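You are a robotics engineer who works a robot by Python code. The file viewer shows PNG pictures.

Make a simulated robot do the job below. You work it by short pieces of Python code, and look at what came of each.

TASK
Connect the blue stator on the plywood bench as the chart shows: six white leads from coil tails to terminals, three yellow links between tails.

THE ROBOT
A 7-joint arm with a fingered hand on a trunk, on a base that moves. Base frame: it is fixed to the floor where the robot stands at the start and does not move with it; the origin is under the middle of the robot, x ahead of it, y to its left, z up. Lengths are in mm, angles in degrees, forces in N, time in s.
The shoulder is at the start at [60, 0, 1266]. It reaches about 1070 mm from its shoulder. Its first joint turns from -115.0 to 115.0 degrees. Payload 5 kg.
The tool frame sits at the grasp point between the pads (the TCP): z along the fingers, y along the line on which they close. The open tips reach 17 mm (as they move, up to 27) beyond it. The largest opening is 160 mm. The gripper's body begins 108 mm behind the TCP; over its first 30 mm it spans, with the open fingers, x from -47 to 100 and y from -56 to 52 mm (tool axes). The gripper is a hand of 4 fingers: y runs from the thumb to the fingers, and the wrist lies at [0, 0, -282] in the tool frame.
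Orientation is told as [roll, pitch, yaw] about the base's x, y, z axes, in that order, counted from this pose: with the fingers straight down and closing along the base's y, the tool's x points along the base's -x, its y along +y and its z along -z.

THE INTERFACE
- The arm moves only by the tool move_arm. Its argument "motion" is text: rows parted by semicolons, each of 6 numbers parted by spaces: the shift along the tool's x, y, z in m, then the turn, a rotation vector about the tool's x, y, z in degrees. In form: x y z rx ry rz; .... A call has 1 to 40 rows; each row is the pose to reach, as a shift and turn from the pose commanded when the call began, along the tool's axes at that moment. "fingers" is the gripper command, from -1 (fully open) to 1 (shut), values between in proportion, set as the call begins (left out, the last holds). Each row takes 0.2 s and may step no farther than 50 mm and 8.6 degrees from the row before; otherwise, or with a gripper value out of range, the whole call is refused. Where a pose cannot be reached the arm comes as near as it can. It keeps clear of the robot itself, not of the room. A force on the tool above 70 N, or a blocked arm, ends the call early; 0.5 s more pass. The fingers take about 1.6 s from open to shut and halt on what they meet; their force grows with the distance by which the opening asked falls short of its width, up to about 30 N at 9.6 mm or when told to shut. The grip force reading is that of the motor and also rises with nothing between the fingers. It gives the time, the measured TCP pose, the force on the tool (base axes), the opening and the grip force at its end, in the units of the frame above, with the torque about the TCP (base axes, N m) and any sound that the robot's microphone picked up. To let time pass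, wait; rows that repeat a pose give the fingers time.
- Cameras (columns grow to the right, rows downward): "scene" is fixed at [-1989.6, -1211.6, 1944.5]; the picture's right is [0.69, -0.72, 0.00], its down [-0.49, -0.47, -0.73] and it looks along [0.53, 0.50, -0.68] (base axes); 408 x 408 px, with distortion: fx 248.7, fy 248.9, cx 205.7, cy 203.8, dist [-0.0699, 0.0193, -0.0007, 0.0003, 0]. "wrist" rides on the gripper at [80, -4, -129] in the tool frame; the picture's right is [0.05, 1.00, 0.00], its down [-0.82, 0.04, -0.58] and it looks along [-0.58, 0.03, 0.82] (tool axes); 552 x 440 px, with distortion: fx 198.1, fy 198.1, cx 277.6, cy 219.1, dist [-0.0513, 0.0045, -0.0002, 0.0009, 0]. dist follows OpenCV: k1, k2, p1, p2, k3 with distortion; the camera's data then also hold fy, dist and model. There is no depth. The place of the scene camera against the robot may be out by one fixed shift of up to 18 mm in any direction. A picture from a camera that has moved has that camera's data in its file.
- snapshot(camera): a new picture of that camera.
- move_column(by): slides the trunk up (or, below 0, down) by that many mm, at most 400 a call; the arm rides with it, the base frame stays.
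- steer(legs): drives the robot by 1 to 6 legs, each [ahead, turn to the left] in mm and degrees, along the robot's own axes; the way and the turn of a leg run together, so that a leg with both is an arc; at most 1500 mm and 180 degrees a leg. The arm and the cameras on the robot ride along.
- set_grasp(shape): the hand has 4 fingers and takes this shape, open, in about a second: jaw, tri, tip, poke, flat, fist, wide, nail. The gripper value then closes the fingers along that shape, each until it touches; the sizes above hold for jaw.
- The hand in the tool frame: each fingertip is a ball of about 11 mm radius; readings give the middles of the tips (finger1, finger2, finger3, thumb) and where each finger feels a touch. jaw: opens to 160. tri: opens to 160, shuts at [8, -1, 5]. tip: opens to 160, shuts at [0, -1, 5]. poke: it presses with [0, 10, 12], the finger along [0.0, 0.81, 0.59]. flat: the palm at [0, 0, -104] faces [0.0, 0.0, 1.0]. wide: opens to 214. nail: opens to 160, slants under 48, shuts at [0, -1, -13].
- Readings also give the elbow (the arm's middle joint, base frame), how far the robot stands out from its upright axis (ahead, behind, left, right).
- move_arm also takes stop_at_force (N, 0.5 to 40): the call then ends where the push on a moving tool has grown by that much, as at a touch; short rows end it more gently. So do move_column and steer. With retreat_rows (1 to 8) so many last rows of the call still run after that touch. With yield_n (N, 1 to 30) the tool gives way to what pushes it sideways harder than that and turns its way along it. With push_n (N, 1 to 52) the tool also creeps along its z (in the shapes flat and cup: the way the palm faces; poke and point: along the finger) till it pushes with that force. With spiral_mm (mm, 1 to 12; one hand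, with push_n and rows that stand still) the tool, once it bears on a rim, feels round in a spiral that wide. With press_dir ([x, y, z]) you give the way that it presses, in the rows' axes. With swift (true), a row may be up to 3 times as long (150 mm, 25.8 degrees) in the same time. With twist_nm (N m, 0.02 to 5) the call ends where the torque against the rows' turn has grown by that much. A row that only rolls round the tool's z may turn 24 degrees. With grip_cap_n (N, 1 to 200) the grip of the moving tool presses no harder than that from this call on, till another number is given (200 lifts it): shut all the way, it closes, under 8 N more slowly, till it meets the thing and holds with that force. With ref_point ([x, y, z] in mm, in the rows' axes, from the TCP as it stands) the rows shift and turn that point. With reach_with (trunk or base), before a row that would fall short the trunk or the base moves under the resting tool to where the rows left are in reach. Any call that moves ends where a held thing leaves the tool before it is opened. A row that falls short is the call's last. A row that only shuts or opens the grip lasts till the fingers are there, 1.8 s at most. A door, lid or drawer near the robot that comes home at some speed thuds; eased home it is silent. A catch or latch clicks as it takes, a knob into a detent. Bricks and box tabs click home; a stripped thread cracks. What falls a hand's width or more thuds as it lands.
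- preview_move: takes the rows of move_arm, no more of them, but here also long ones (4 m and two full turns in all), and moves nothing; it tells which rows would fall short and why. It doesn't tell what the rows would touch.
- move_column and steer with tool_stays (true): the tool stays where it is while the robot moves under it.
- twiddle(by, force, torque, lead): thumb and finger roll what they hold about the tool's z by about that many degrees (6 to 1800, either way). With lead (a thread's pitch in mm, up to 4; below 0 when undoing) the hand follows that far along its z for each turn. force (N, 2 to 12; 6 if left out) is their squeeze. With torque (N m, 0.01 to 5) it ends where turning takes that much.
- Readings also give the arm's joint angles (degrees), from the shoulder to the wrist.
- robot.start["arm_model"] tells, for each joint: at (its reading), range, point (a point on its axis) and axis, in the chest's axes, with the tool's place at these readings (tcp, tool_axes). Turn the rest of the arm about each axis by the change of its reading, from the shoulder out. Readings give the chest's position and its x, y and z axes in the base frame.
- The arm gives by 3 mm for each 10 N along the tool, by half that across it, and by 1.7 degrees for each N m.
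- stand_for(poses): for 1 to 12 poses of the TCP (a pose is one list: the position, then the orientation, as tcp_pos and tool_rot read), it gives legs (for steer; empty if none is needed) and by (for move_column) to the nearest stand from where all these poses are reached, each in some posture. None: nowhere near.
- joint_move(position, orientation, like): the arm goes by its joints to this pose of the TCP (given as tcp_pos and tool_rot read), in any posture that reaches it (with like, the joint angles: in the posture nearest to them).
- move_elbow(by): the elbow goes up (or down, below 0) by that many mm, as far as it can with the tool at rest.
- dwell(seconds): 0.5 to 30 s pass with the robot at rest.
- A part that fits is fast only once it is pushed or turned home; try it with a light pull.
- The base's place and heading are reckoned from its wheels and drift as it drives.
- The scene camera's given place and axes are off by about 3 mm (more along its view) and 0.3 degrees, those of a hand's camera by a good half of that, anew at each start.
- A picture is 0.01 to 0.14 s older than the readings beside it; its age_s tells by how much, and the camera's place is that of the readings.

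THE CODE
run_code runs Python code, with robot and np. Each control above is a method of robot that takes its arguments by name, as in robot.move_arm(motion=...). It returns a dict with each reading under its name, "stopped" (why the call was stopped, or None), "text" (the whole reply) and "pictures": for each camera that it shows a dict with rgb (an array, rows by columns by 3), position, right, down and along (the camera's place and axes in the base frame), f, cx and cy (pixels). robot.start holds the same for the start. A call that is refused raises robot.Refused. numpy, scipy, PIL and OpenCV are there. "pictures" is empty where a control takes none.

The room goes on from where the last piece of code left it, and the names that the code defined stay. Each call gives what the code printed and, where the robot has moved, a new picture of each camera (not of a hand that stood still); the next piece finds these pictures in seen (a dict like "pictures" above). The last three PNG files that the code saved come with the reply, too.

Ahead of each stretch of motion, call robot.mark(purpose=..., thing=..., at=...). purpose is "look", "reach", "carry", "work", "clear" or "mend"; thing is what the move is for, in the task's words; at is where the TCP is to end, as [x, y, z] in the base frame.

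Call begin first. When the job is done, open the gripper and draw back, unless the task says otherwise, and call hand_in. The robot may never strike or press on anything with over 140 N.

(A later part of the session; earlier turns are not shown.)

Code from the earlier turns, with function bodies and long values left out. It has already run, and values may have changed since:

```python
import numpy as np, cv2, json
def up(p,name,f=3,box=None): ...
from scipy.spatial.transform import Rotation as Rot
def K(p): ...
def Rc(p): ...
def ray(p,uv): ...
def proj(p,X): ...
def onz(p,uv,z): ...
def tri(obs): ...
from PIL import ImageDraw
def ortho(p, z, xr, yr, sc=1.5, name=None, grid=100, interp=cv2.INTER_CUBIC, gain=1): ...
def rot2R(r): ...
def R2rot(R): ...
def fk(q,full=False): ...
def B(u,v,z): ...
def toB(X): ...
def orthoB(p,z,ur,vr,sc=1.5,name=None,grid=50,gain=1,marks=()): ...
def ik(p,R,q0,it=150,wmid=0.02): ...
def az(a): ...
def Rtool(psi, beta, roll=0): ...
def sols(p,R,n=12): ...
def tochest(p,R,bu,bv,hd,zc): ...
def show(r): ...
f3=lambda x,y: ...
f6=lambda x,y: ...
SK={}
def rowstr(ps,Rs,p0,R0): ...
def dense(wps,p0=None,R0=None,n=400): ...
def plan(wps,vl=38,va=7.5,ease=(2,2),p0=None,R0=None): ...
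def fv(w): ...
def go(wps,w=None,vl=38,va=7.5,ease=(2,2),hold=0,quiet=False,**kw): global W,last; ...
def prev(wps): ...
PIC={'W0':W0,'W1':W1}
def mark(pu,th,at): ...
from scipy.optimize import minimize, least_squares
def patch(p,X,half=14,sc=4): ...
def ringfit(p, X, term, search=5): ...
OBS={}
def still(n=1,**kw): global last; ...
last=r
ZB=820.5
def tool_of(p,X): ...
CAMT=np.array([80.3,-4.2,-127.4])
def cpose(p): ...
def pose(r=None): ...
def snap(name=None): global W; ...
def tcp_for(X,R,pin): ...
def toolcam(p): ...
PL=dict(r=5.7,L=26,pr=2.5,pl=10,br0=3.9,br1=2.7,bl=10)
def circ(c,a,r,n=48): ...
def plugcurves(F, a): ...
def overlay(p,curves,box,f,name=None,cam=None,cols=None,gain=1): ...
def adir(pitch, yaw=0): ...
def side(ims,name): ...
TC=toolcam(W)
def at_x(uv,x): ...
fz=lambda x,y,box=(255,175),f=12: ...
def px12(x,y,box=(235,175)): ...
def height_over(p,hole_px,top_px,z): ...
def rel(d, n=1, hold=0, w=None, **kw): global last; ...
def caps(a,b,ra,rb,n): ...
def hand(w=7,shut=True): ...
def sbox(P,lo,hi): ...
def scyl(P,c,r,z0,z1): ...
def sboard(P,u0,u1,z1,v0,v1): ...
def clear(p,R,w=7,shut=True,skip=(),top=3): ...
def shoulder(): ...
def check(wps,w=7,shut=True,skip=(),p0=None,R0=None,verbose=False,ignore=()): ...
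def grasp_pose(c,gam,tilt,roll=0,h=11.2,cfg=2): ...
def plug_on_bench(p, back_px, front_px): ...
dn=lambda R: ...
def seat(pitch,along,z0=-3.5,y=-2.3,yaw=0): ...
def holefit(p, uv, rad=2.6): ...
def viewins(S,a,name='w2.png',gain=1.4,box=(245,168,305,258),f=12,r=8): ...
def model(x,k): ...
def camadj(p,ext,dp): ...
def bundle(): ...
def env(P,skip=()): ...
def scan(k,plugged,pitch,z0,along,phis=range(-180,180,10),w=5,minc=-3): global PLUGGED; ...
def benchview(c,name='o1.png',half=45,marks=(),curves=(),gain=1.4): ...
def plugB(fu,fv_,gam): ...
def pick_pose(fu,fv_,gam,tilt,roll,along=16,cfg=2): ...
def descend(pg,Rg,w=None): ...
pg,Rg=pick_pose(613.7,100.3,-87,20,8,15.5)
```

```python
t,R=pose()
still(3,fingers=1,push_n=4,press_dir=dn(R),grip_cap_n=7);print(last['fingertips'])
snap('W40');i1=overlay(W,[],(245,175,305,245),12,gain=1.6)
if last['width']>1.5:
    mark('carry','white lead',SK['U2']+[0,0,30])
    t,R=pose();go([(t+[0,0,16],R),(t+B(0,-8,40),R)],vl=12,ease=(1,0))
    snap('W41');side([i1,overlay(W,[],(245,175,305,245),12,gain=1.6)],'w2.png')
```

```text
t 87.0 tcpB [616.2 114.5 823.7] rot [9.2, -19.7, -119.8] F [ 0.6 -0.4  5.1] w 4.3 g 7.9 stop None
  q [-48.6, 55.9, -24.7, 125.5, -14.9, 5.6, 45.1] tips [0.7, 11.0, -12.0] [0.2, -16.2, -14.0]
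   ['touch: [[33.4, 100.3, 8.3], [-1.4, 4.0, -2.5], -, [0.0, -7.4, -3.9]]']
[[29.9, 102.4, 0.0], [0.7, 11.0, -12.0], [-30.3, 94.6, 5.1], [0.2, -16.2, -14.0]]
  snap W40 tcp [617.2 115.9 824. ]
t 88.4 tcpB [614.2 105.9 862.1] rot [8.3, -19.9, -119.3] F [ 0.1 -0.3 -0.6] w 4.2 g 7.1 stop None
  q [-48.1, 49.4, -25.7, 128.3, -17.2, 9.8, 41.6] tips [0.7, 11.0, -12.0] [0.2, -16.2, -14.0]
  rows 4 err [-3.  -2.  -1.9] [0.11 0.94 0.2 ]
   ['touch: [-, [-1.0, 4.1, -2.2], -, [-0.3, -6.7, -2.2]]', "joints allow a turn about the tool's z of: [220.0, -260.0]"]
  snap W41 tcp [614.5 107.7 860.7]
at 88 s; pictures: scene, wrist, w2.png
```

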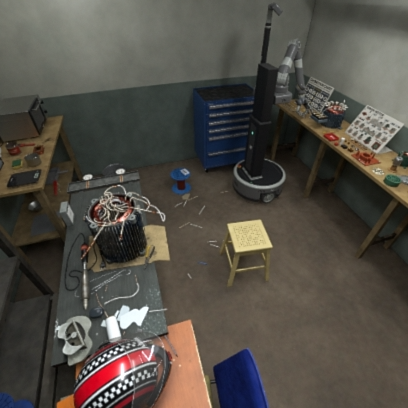

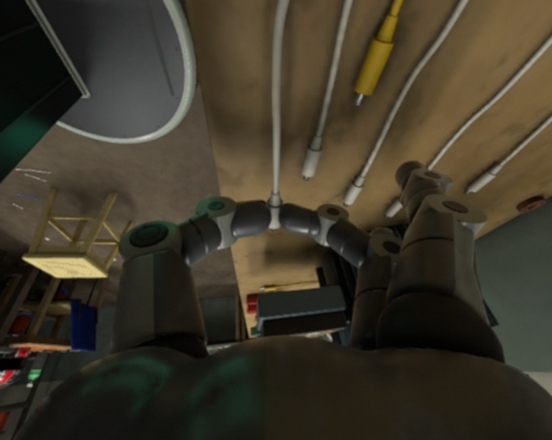

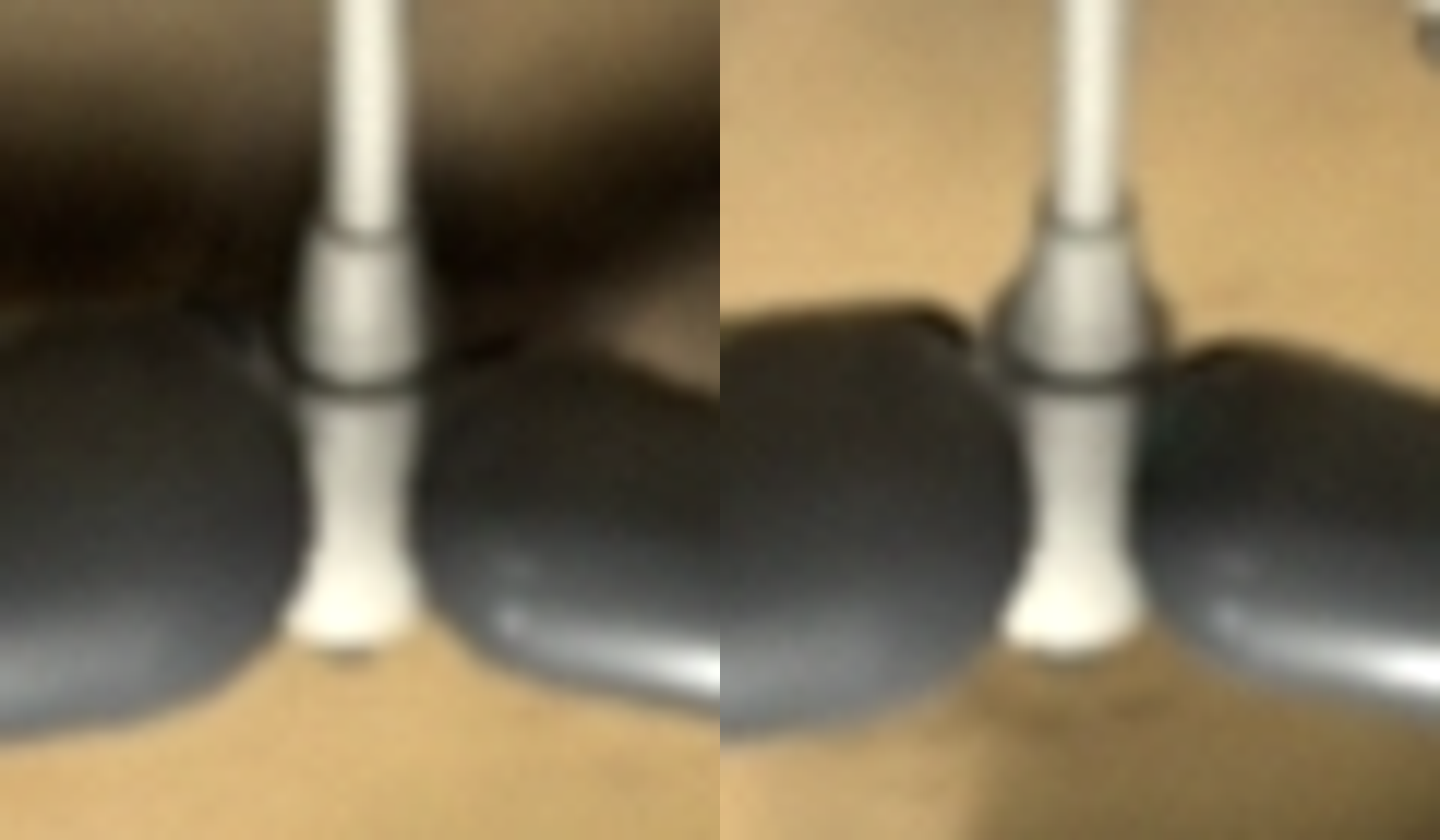

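```python
F,a=seat(14,15,-2.5,-2.2);PIN=F+10*a
RU=Rtool(25,76);tU=tcp_for(SK['U2']+[0,0,70],RU,PIN)
wp=[(B(605,70,990),Rtool(84,8,4)),(B(622,-50,1075),Rtool(58,48)),(tU,RU)]
check(wp+[(tcp_for(SK['U2']+[0,0,-10],RU,PIN),RU)]);prev(wp+[(tcp_for(SK['U2']+[0,0,-10],RU,PIN),RU)])
```

```text
n 45 wrist dist 355 413 min at 12 [(-2.8, 'f1', 'tags', 42), (6.6, 'f1', 'stator', 44), (7.0, 'thumb', 'board', 44), (13.1, 'f3', 'box', 44), (19.7, 'f1', 'coil', 44)]
every row is in reach
fingertips at the last pose, as now bent (base frame): [[559.0, -516.0, 986.0], [543.0, -430.0, 960.0], [546.0, -515.0, 927.0], [543.0, -403.0, 961.0]]
at 88 s; pictures: scene, wrist
```

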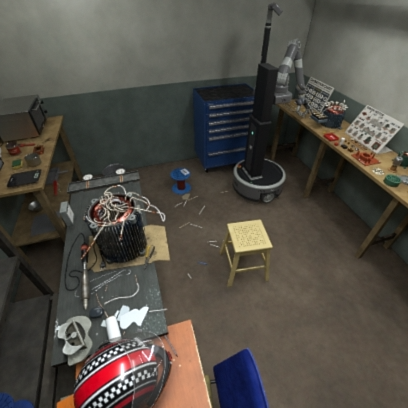

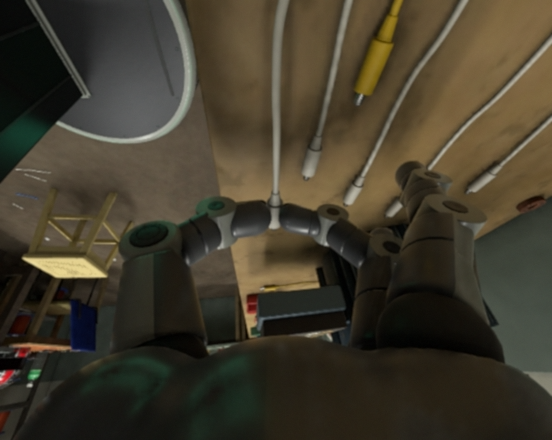

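```python
RU=Rtool(20,76);tU=tcp_for(SK['U2']+B(-8,0,60),RU,PIN)
wp=[(B(605,70,990),Rtool(84,8,4)),(B(622,-50,1070),Rtool(54,48)),(tU,RU)]
check(wp+[(tcp_for(SK['U2']+B(-2,0,10),RU,PIN),RU),(tcp_for(SK['U2']+[0,0,-10],RU,PIN),RU)])
go(wp,vl=28,va=7)
snap('W42');up(W,'w.png',3)
side([viewins(SK['U2'],a,None,r=9),overlay(W,[],(245,168,305,258),12,gain=1.4)],'w2.png')
```

```text
n 46 wrist dist 352 401 min at 14 [(7.0, 'f1', 'tags', 43), (7.0, 'thumb', 'board', 45), (13.0, 'f1', 'stator', 45), (15.5, 'f3', 'box', 45), (18.0, 'f2', 'plugW1', 45)]
t 93.3 tcpB [ 682.7  -91.5 1028.2] rot [1.1, 76.0, 171.7] F [ 0.2  1.1 -0.6] w 4.2 g 7.5 stop None
  q [74.1, 52.8, 22.9, 138.2, 87.8, 71.3, -123.7] tips [0.7, 11.0, -12.0] [0.2, -16.2, -14.0]
  rows 21 err [2.1 0.1 2.5] [-0.26  0.04  0.13]
   ['touch: [-, [-2.0, 4.4, -2.8], -, [-1.0, -7.6, -1.8]]', "joints allow a turn about the tool's z of: [290.0, -50.0]"]
  snap W42 tcp [ 680.4  -92.1 1028.7]
hole-pin (bench) [  8.    0.6 -63. ] tool [-59.4   1.9  22.6] axis tilt [ 0.005 -0.003 -1.   ]
at 93 s; pictures: scene, wrist, w.png, w2.png
```

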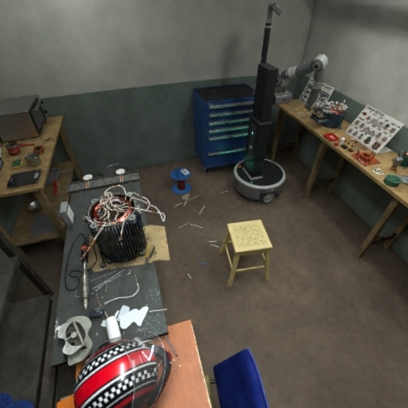

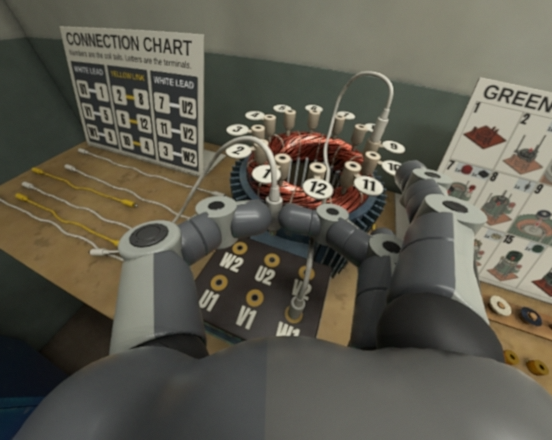

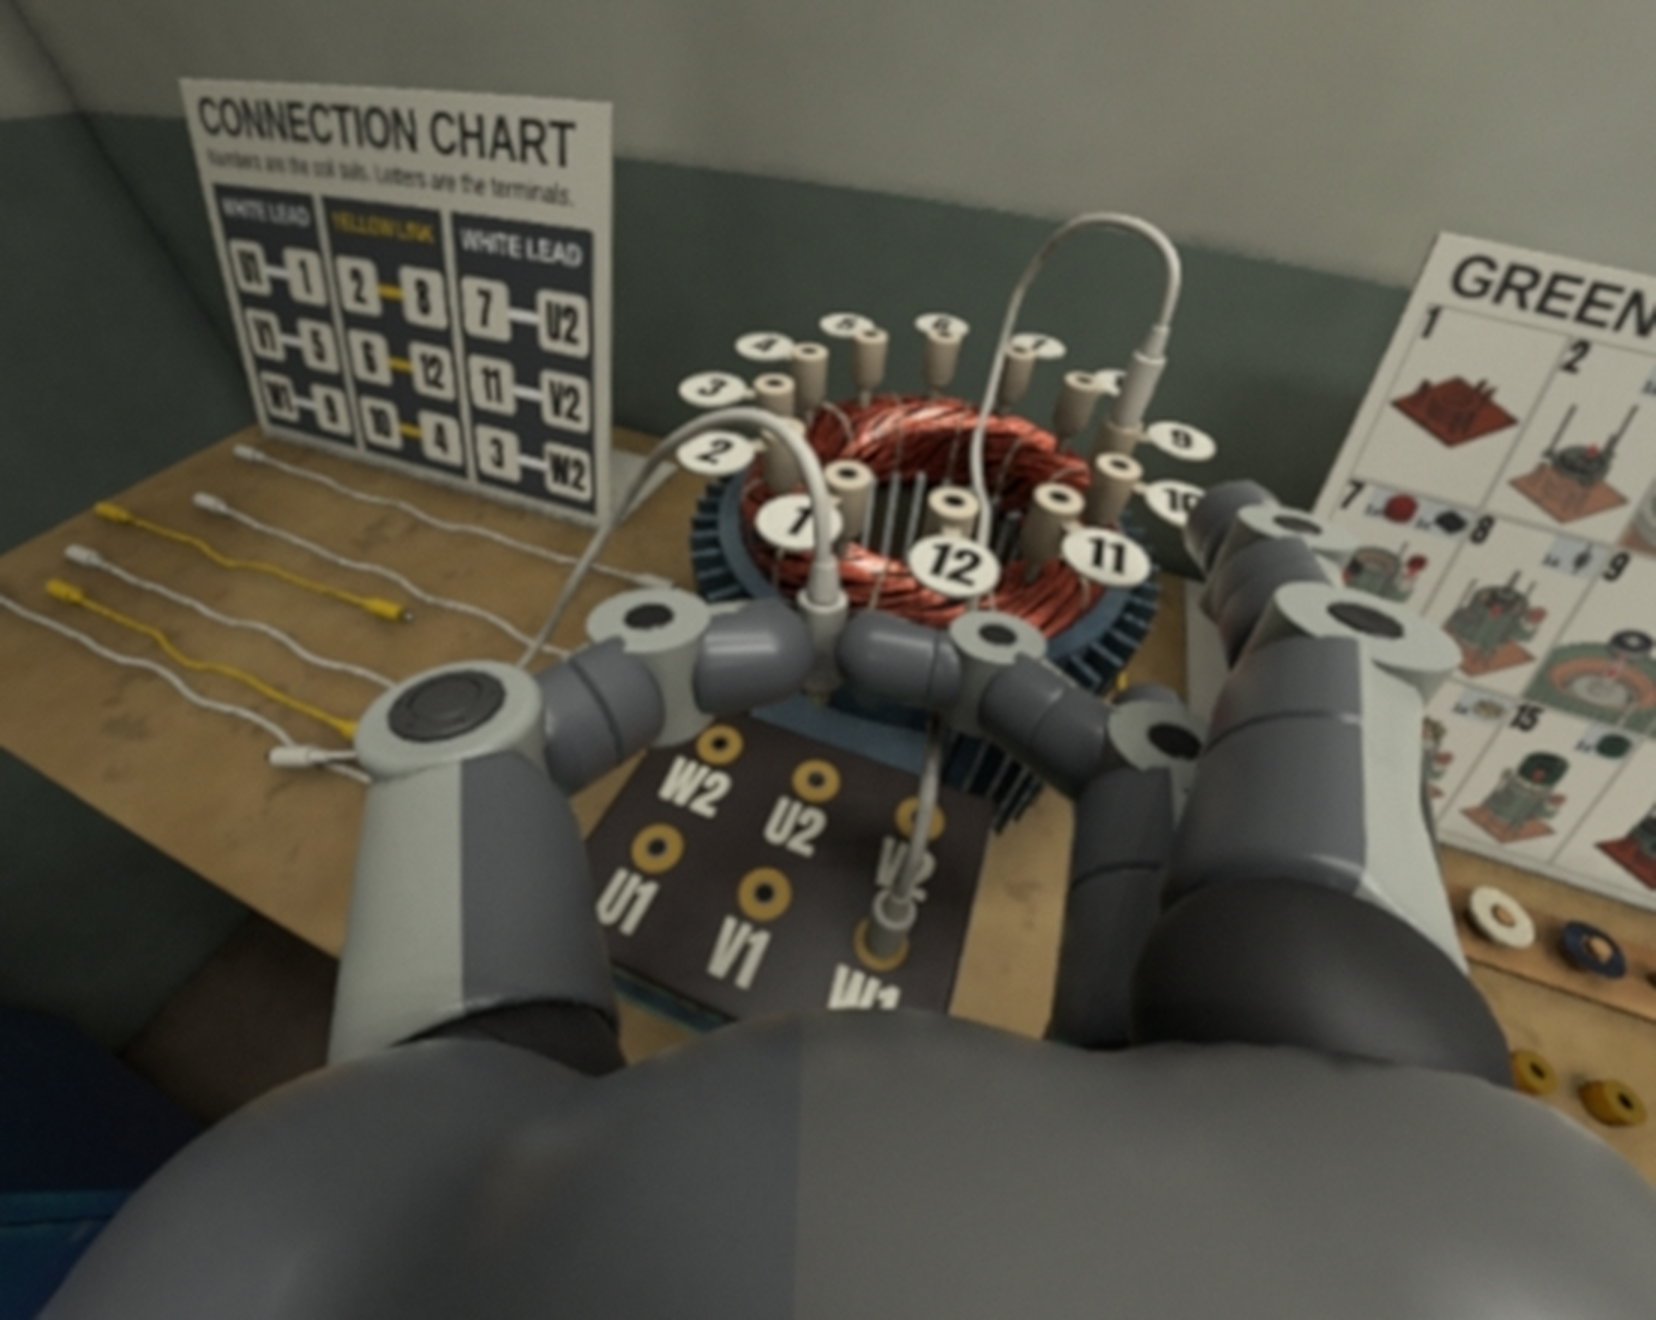

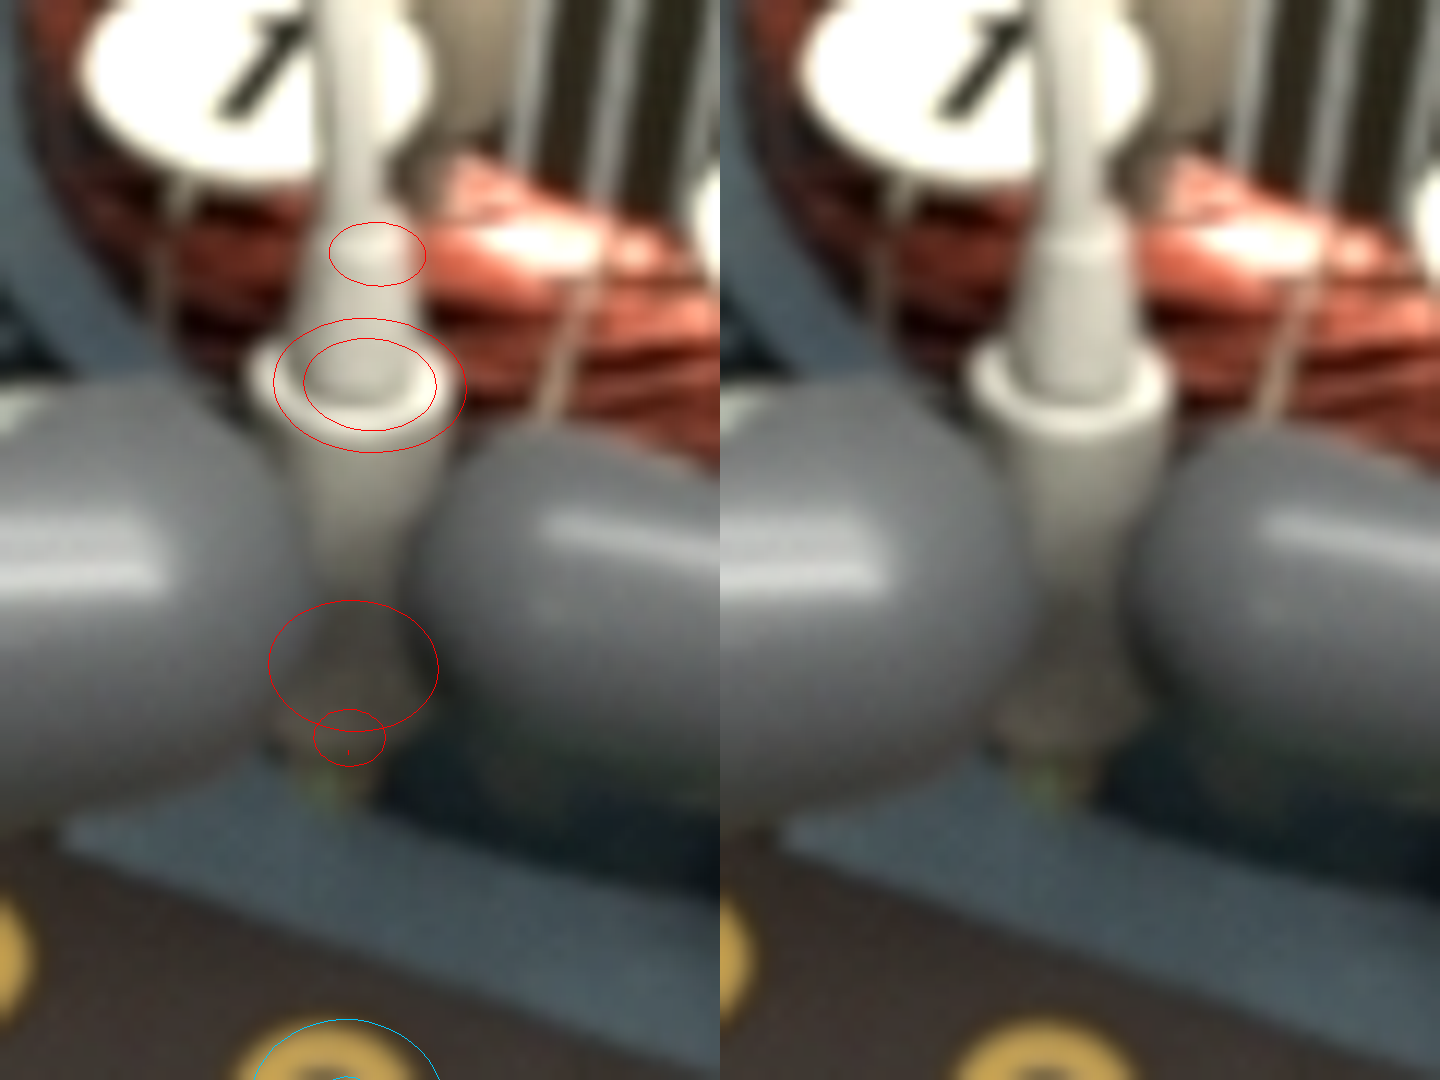

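```python
def fitseat(bx,by,fy,px_,py,z0=-2.8,zs=0.7,box=(245,168),f=12,p0=5):
    # bx: column of back face centre, by: near rim of back face, fy: near rim of front face, px_,py: pin tip (lowest point)
    def feats(x):
        F_,a_=seat(x[0],x[1],x[2],x[3],x[4]);cv=plugcurves(F_,a_)
        g=lambda X:(proj(TC,X)-box+.5)*f
        tipc=F_+a_*(PL['pl']-2.5);tp=g(tipc);rr=2.5*198.1/np.linalg.norm(tipc-CAMT)*f
        return np.array([g(F_-a_*26)[0],g(cv[1])[:,1].max(),g(cv[0])[:,1].max(),tp[0],tp[1]+rr])
    ob=np.array([bx,by,fy,px_,py],float);m=~np.isnan(ob)
    o=least_squares(lambda x:np.r_[((feats(x)-ob)/5)[m],(x[2]-z0)/zs,(x[3]+2.5)/2,x[4]/5,(x[0]-p0)/30],[p0,15,z0,-2.3,0])
    print('seat pitch,along,z0,y,yaw',o.x.round(1),'res',o.fun[:m.sum()].round(1))
    F_,a_=seat(*o.x);return F_,a_,F_+10*a_
F,a,PIN=fitseat(350,433,757,337,815)
def locate(p,ks,term_r=3.0):
    # refine the camera's place from the visible holes; returns the shift to add to model points
    ob={}
    for k in ks:
        uv=proj(p,SK[k]);rad=np.clip(4.2*198/np.linalg.norm(SK[k]-p['position']),2,5)
        ob[k]=holefit(p,uv,rad)
    def res(d):
        Rr=Rot.from_rotvec(d[3:],degrees=True).as_matrix()
        return np.r_[np.concatenate([(proj(p,p['position']+Rr@(SK[k]+d[:3]-p['position']))-ob[k])/.3 for k in ks]),d[:3]/2.0,d[3:]/.15]
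    o=least_squares(res,np.zeros(6),loss='soft_l1');d=o.x
    print('shift',toB(d[:3]).round(1),d[3:].round(2),'res',{k:(o.fun[2*i:2*i+2]*.3).round(1).tolist() for i,k in enumerate(ks)})
    Rr=Rot.from_rotvec(d[3:],degrees=True).as_matrix()
    return {k:p['position']+Rr@(SK[k]+d[:3]-p['position']) for k in SK},ob
LOC,ob=locate(W,['U2','W2','U1','V1','1','12','11','10','3','8'])
for k,v in ob.items(): OBS[('W42',k)]=v
print(toB(LOC['U2']))
```

```text
seat pitch,along,z0,y,yaw [ 5.4 15.6 -2.8 -3.3  0.7] res [ 0.1 -0.   0.1  0.  -0.1]
shift [-2.2  1.4  0.3] [-0.07 -0.27  0.05] res {'U2': [-0.0, -0.1], 'W2': [-0.0, 0.0], 'U1': [-0.0, -0.0], 'V1': [-0.1, -0.0], '1': [-0.0, -0.2], '12': [0.1, -0.0], '11': [0.2, -0.1], '10': [0.2, -0.1], '3': [-0.0, 0.5], '8': [-0.3, 2.8]}
[684.31946196 -88.60828875 942.10853164]
at 93 s; pictures: none, as the robot has not moved
```

```python
RU=Rtool(21,81);S=LOC['U2']
wp=[(tcp_for(S+B(-3,0,25),RU,PIN),RU),(tcp_for(S+[0,0,6],RU,PIN),RU)]
check(wp+[(tcp_for(S+[0,0,-10],RU,PIN),RU)])
go(wp,vl=12,ease=(1,1))
snap('W43');up(W,'w.png',4,(100,100,460,360))
side([viewins(S,a,None,r=9),overlay(W,[],(245,168,305,258),12,gain=1.8)],'w2.png')
```

```text
n 5 wrist dist 364 411 min at 0 [(2.5, 'f3', 'board', 4), (4.7, 'f1', 'tags', 2), (11.5, 'palm', 'box', 4), (13.4, 'f1', 'stator', 4), (17.0, 'f2', 'plugW1', 4)]
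t 94.8 tcpB [691.4 -88.7 971.8] rot [-1.1, 80.9, 170.6] F [-0.2 -0.5  1.9] w 4.2 g 7.1 stop None
  q [74.8, 67.0, 22.2, 130.0, 81.9, 74.1, -129.3] tips [0.7, 11.0, -12.0] [0.2, -16.2, -14.0]
  rows 6 err [ 2.   1.1 -1.4] [0.19 0.07 0.19]
   ['touch: [-, [-1.9, 4.3, -3.3], -, [-0.7, -8.0, -1.7]]', "joints allow a turn about the tool's z of: [300.0, -40.0]"]
  snap W43 tcp [689.6 -89.9 970.2]
hole-pin (bench) [-0.1  0.  -3. ] tool [-3.  -0.   0.4] axis tilt [-0.057 -0.031 -0.998]
at 95 s; pictures: scene, wrist, w.png, w2.png
```

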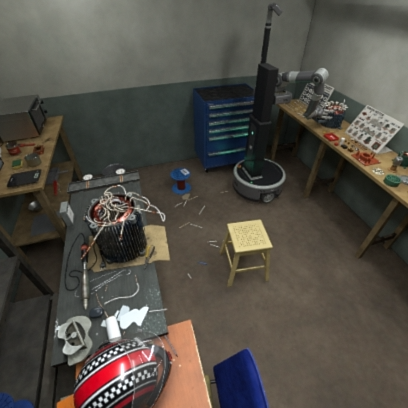

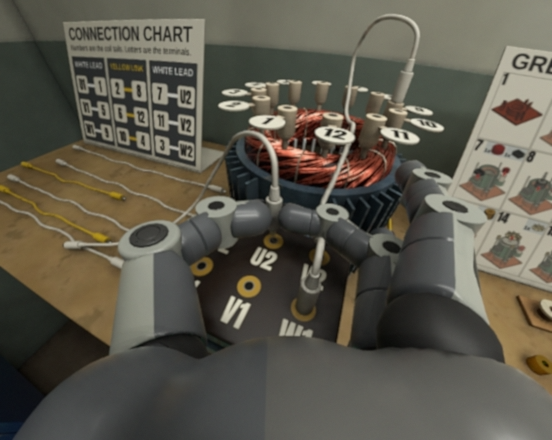

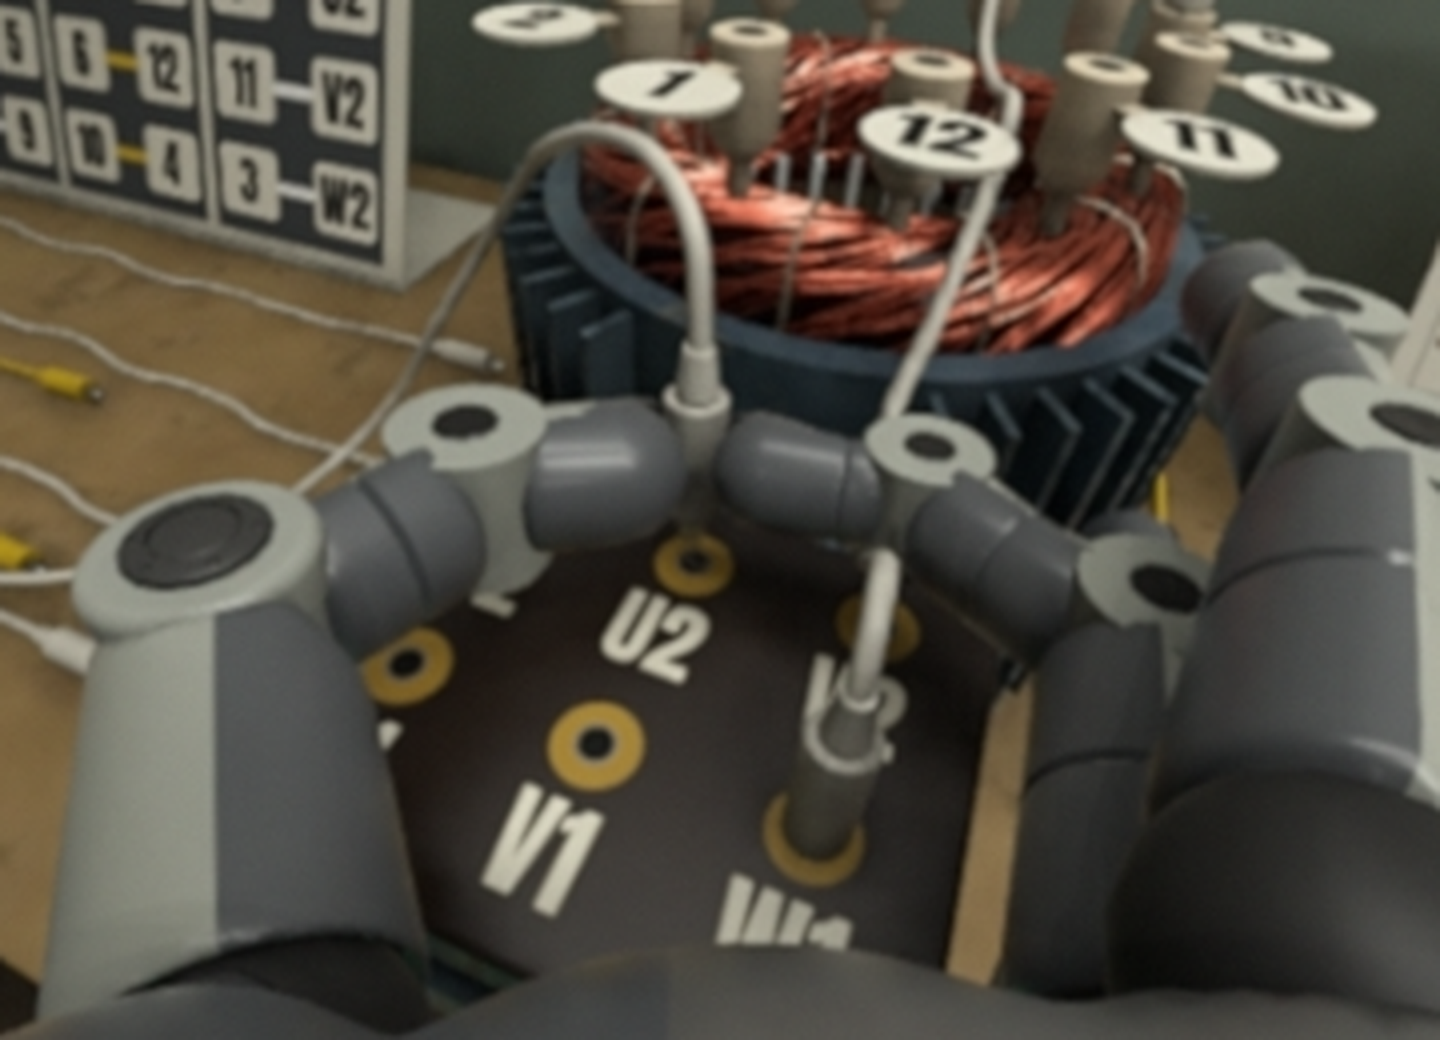

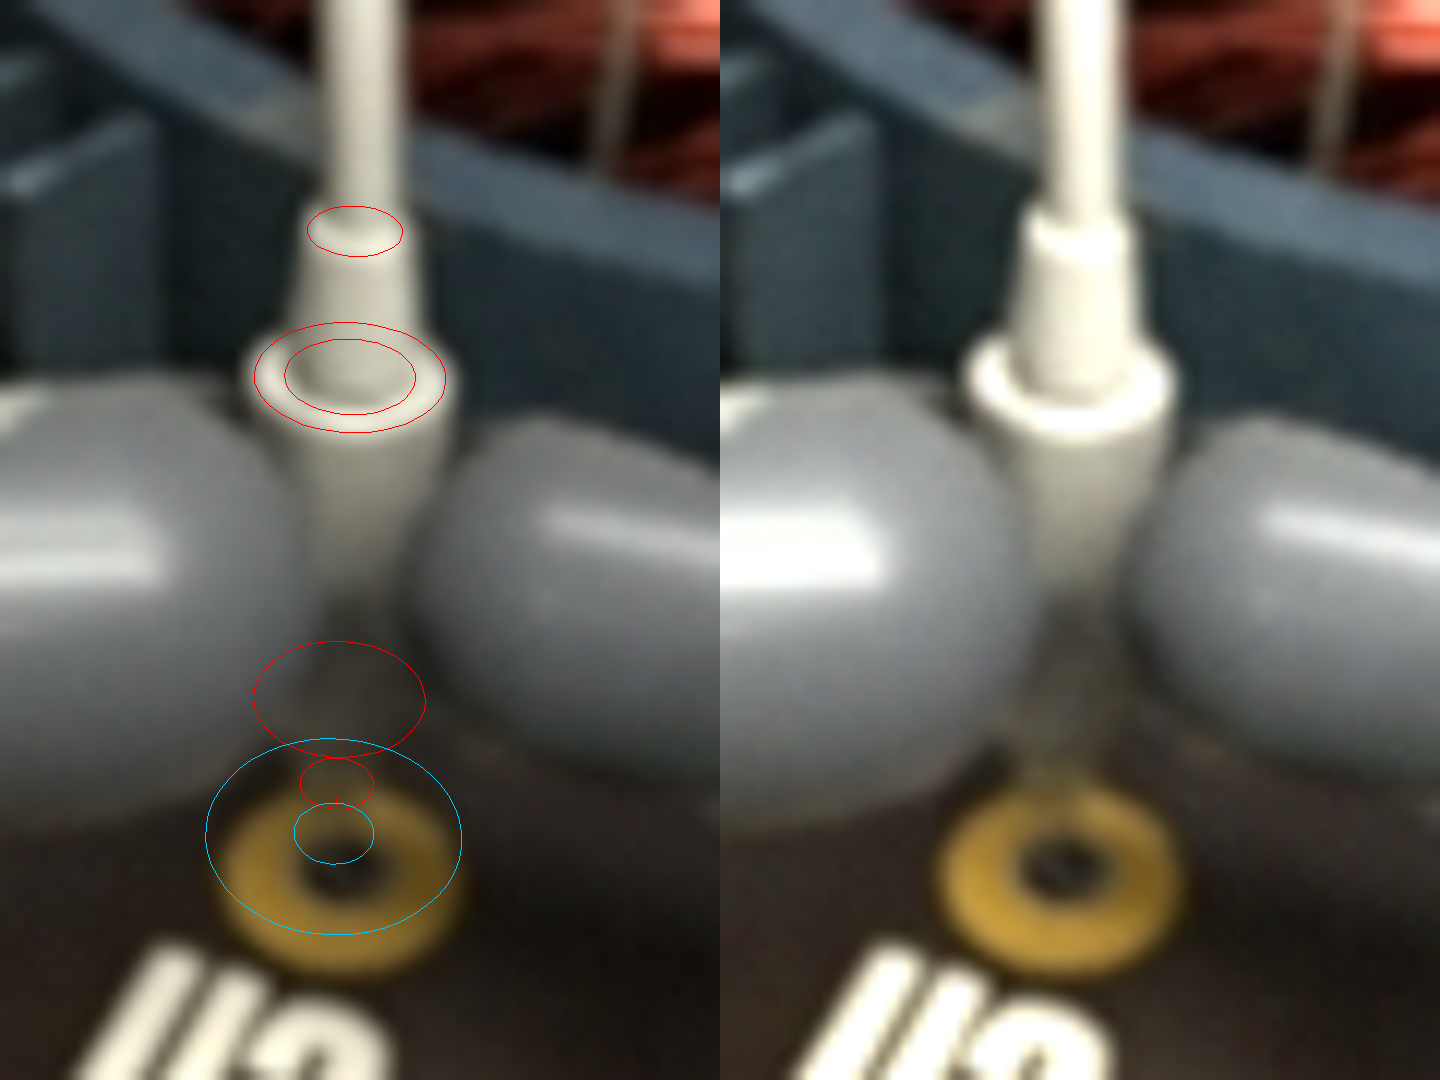

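```python
OFF=np.zeros(3)
def locate(p,ks,off=None,seed=None):
    off=np.zeros(3) if off is None else off
    ob={}
    for k in ks:
        uv=proj(p,SK[k]+off) if not(seed and k in seed) else np.array(seed[k]);rad=np.clip(4.2*198/np.linalg.norm(SK[k]-p['position']),2,5)
        ob[k]=holefit(p,uv,rad)
    def res(d):
        Rr=Rot.from_rotvec(d[3:],degrees=True).as_matrix()
        return np.r_[np.concatenate([(proj(p,p['position']+Rr@(SK[k]+d[:3]-p['position']))-ob[k])/.3 for k in ks]),d[:3]/2.0,d[3:]/.15]
    o=least_squares(res,np.zeros(6),loss='soft_l1');d=o.x
    print('shift',toB(d[:3]).round(1),d[3:].round(2),'res',{k:(o.fun[2*i:2*i+2]*.3).round(1).tolist() for i,k in enumerate(ks)})
    Rr=Rot.from_rotvec(d[3:],degrees=True).as_matrix()
    return {k:p['position']+Rr@(SK[k]+d[:3]-p['position']) for k in SK},ob
LOC,ob=locate(W,['U2','V1','U1','1','12','11'],B(-2,1,-1))
def hole(k): return W['position']+ray(W,ob[k])*np.linalg.norm(LOC[k]-W['position'])
S=hole('U2');print(toB(S));viewins(S,a,'w2.png',r=9)
print(last['torque'])
```

```text
shift [-4.4 -1.   2.5] [-0.04 -0.08 -0.01] res {'U2': [0.5, -0.7], 'V1': [0.1, 0.5], 'U1': [-1.6, -0.3], '1': [-0.0, 0.3], '12': [3.8, 0.5], '11': [-0.7, -0.5]}
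[680.747308   -91.11144248 943.4852397 ]
hole-pin (bench) [-3.7 -2.5 -1.6] tool [-2.3  1.  -4. ] axis tilt [-0.057 -0.031 -0.998]
[-0.05, 0.07, -0.05]
at 95 s; pictures: w2.png
```

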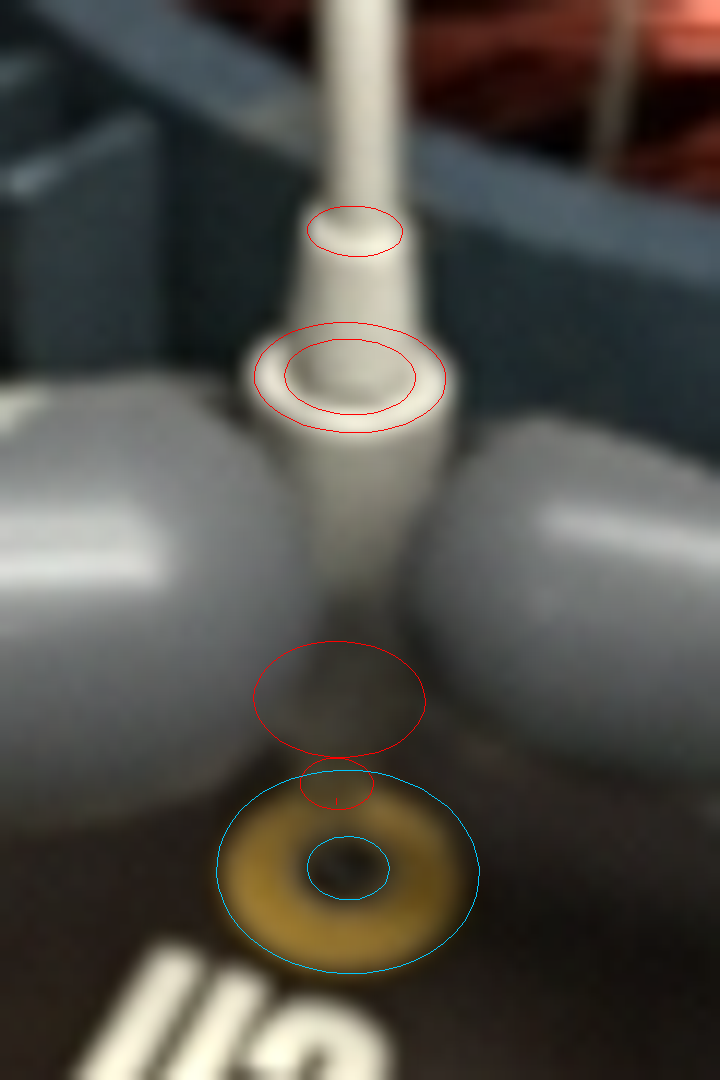

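```python
def locate_px(p,ob,sig=.35):
    ks=list(ob)
    def res(d):
        Rr=Rot.from_rotvec(d[3:],degrees=True).as_matrix()
        return np.r_[np.concatenate([(proj(p,p['position']+Rr@(SK[k]+d[:3]-p['position']))-ob[k])/sig for k in ks]),d[:3]/2.0,d[3:]/.15]
    o=least_squares(res,np.zeros(6),loss='soft_l1');d=o.x
    print('shift',toB(d[:3]).round(1),d[3:].round(2),'res',{k:(o.fun[2*i:2*i+2]*sig).round(1).tolist() for i,k in enumerate(ks)})
    Rr=Rot.from_rotvec(d[3:],degrees=True).as_matrix()
    return {k:p['position']+Rr@(SK[k]+d[:3]-p['position']) for k in SK}
def crop_px(d,box,f): return {k:np.array([box[0]+(x+.5)/f-.5,box[1]+(y+.5)/f-.5]) for k,(x,y) in d.items()}
ob=crop_px({'1':(750,30),'12':(928,61),'11':(1107,65),'V1':(596,744),'U2':(694,561),'U1':(405,662)},(100,100),4)
ob['U2']=np.array(px12(343,869,(245,168)))
LOC=locate_px(W,ob);S=hole('U2');print(toB(S));viewins(S,a,None,r=9)
for k,v in ob.items(): OBS[('W43',k)]=v
OBS.pop(('W42','8'))
XB,names=bundle()
i=names.index('W43');c=camadj(W,XB[9:15],XB[15+6*i:21+6*i]);print('range',np.linalg.norm(model(XB,'U2')-c['position']),np.linalg.norm(S-W['position']))
```

```text
shift [-1.6  0.7 -2.4] [0.03 0.05 0.01] res {'1': [-0.1, -0.1], '12': [0.8, -0.1], '11': [-0.2, 0.1], 'V1': [-0.2, -0.3], 'U2': [-0.0, 0.3], 'U1': [0.3, 0.2]}
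[684.04984095 -89.51180843 938.92286363]
hole-pin (bench) [-0.4 -0.9 -6.2] tool [-6.2  0.7  0.3] axis tilt [-0.057 -0.031 -0.998]
[ 8.21140e+02 -9.08800e+01  1.02551e+03  7.14400e+01 -2.70000e-01
  1.79710e+02  4.48800e+01  4.00000e+01  9.40010e+02  1.15000e+00
 -2.00000e-01  1.01000e+00  6.00000e-02 -9.00000e-02 -2.00000e-02] 
sd [1.07 0.54 1.08 0.32 0.14 0.8  0.27 0.23 1.22 0.79 0.67 1.41 0.09 0.1
 0.12] rms 0.6391559337236471
W1 [ 0.3   0.82  2.27  0.01 -0.04  0.05]
W11 [-0.24  0.09 -0.11  0.01  0.   -0.  ]
W2 [-0.13  0.21 -0.85 -0.04 -0.01  0.01]
W31 [-1.11 -0.49  0.18  0.02  0.01 -0.01]
W32 [-0.62  0.38 -0.23  0.02  0.03 -0.03]
W42 [ 0.72 -0.77 -1.66  0.03 -0.01 -0.03]
W43 [ 1.3  -0.25  1.45 -0.04 -0.    0.  ]
range 169.2590863274268 169.58787426135305
at 95 s; pictures: none, as the robot has not moved
```

```python
def start_in(S,a,name,stop=3.5,r=9,depth=4.5,gain=1.8):
    t,R=pose();h=(t+R@PIN-S)[2]
    mark('work',THING,tcp_for(S+[0,0,-10],R,PIN))
    wp=[(tcp_for(S+[0,0,min(2.5,h*.5)],R,PIN),R),(tcp_for(S+[0,0,-depth],R,PIN),R)]
    go(wp,vl=2.5,ease=(0,0),stop_at_force=stop)
    snap(name);side([viewins(S,a,None,r=r,gain=gain),overlay(W,[],(245,168,305,258),12,gain=gain)],'w2.png')
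THING='white lead'
start_in(S,a,'W44')
```

```text
t 96.7 tcpB [690.6 -89.7 963.1] rot [-0.8, 80.8, 170.8] F [-0.9 -0.5  2. ] w 4.1 g 6.6 stop stopped in row 5: the force on the tool changed by as much as was asked; the commanded pose now lies on the row's line, as far along as the tool got
  q [74.6, 68.2, 21.8, 129.0, 81.6, 74.1, -129.6] tips [0.7, 11.0, -12.0] [0.2, -16.2, -14.0]
  rows 5 err [1.3 1.1 3.6] [-0.04  0.14  0.01]
   ['touch: [-, [-0.1, 4.9, -2.9], -, [1.6, -8.4, -2.5]]', "joints allow a turn about the tool's z of: [300.0, -40.0]", "stopped in row 5: the force on the tool changed by as much as was asked; the commanded pose now lies on the row's line, as far along as the tool got"]
  snap W44 tcp [691.3 -90.9 963. ]
hole-pin (bench) [-2.1  0.1  1. ] tool [ 0.7 -0.9 -2. ] axis tilt [-0.057 -0.032 -0.998]
at 97 s; pictures: scene, wrist, w2.png
```

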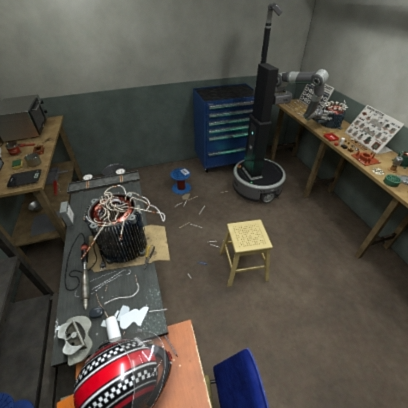

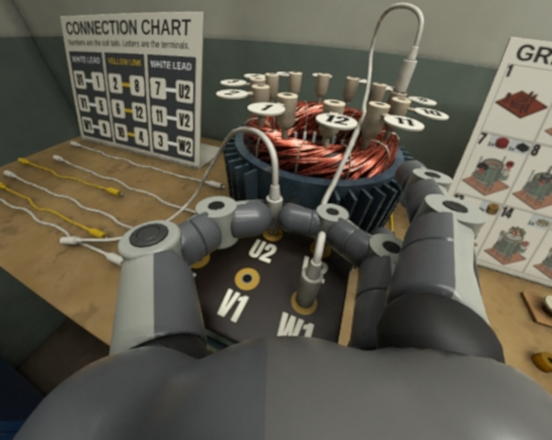

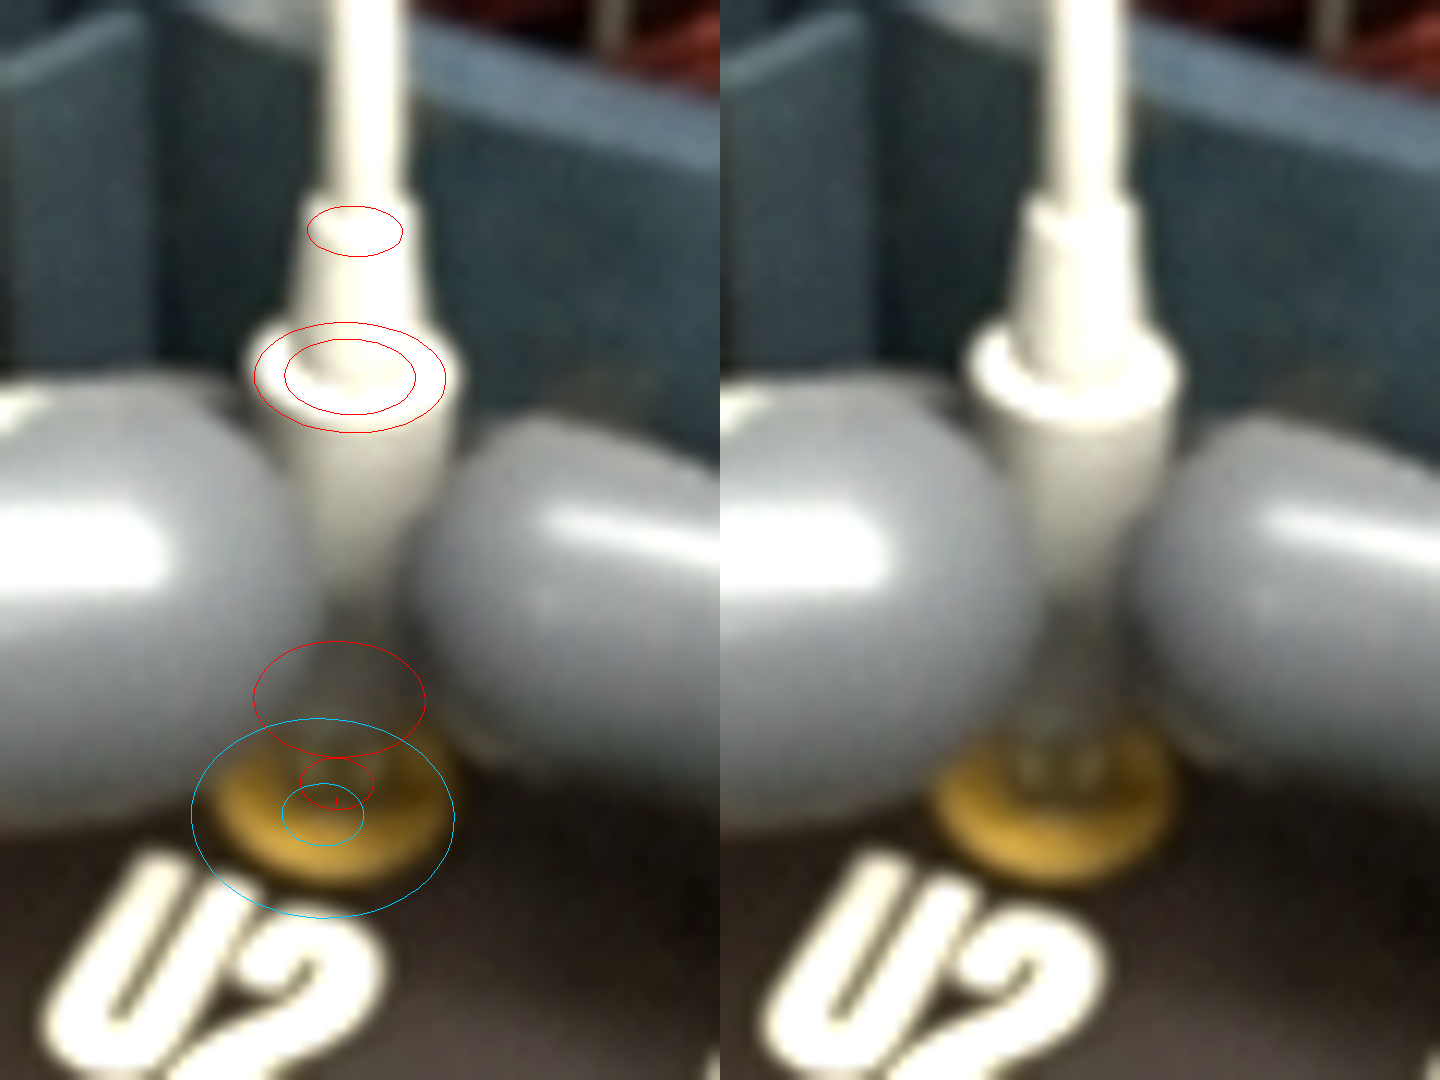

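```python
def press(name,d=12.5,gain=1.8,lat=(0,0)):
    still(1,fingers=1,grip_cap_n=30)
    r=rel(B(lat[0],lat[1],-d),7,hold=2,stop_at_force=18)
    snap(name);return 'snap' in r['text']
ok=press('W45');print(ok,last['torque'])
overlay(W,plugcurves(F,a),(245,168,305,258),12,'w2.png',cam=TC,gain=1.8)
```

```text
t 97.3 tcpB [690.5 -89.9 963.3] rot [-0.8, 80.8, 170.8] F [-0.2 -1.7  1.8] w 1.9 g 30.2 stop None
  q [74.7, 68.2, 21.8, 129.0, 81.6, 74.1, -129.6] tips [0.7, 11.0, -12.0] [0.3, -16.5, -12.6]
   ['touch: [-, [0.9, 2.7, -2.1], -, [0.1, -7.8, -1.5]]']
t 99.6 tcpB [691.1 -91.9 955.3] rot [1.4, 80.9, 173.2] F [-4.2 -0.3  1.4] w 0.1 g 29.7 stop stopped in row 9: the force on the tool changed by as much as was asked; the commanded pose now lies on the row's line, as far along as the tool got
  q [74.6, 69.4, 21.4, 128.1, 80.8, 74.3, -130.2] tips [0.7, 11.0, -12.0] [0.0, -15.9, -11.6]
   ['mean force: [-3.71, 0.61, 18.84]', 'touch: [-, [-1.1, 2.8, -1.9], [-33.2, 28.8, -100.2], [-1.2, -7.9, -1.3]]', "stopped in row 9: the force on the tool changed by as much as was asked; the commanded pose now lies on the row's line, as far along as the tool got"]
  snap W45 tcp [688.8 -92.3 956.6]
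False [-0.08, 0.06, -0.01]
at 100 s; pictures: scene, wrist, w2.png
```

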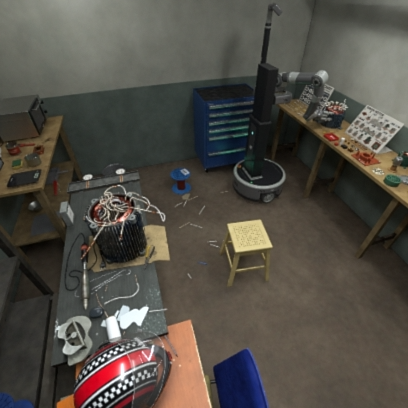

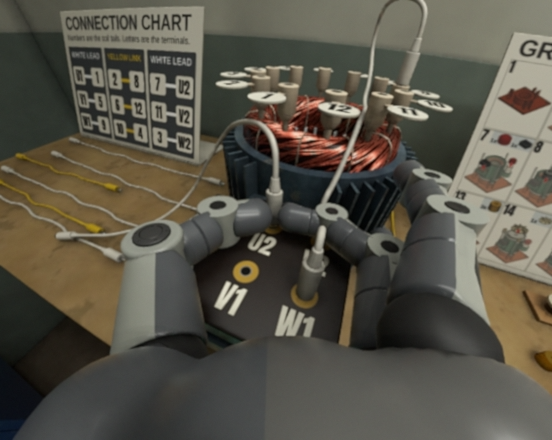

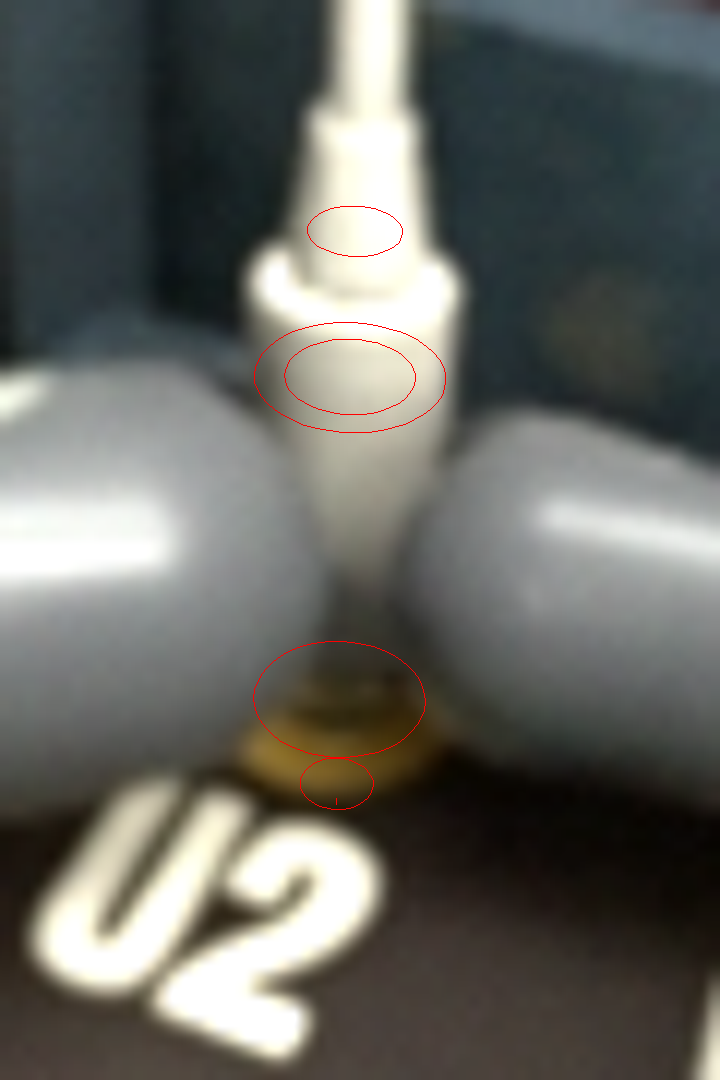

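```python
bx=(245,168)
print(height_over(W,px12(338,690,bx),px12(353,283,bx),940.5))
print(height_over(PIC['W44'],px12(335,778,bx),px12(353,368,bx),940.5))
t,R=pose()
Sx=height_over(W,px12(338,690,bx),px12(353,283,bx),940.5)[1];print((Sx-t)@R)
PAD=np.array([0,-2.4,-12.5])
Rn=Rtool(21,68);tn=Sx+[0,0,31-7]-Rn@PAD
print(toB(tn),toB(t),clear(tn+[0,0,-6],Rn,5,top=4),clear(tn,Rn,16,False,top=4))
```

```text
(np.float64(33.75286543451011), array([ 552.40697905, -416.14515486,  940.5       ]))
(np.float64(35.71496552642884), array([ 553.13407442, -415.74772595,  940.5       ]))
[-16.25764987  -3.18812846   0.47619801]
[697.39033118 -88.26327543 959.81741758] [688.79081553 -92.31523183 956.6442327 ] [(0.6, 'f1', 'stator'), (6.8, 'f2', 'board'), (13.4, 'f3', 'box'), (14.6, 'f1', 'coil')] [(12.3, 'f2', 'stator'), (12.8, 'f2', 'board'), (19.7, 'f2', 'plugW1'), (20.2, 'f1', 'tags')]
at 100 s; pictures: none, as the robot has not moved
```

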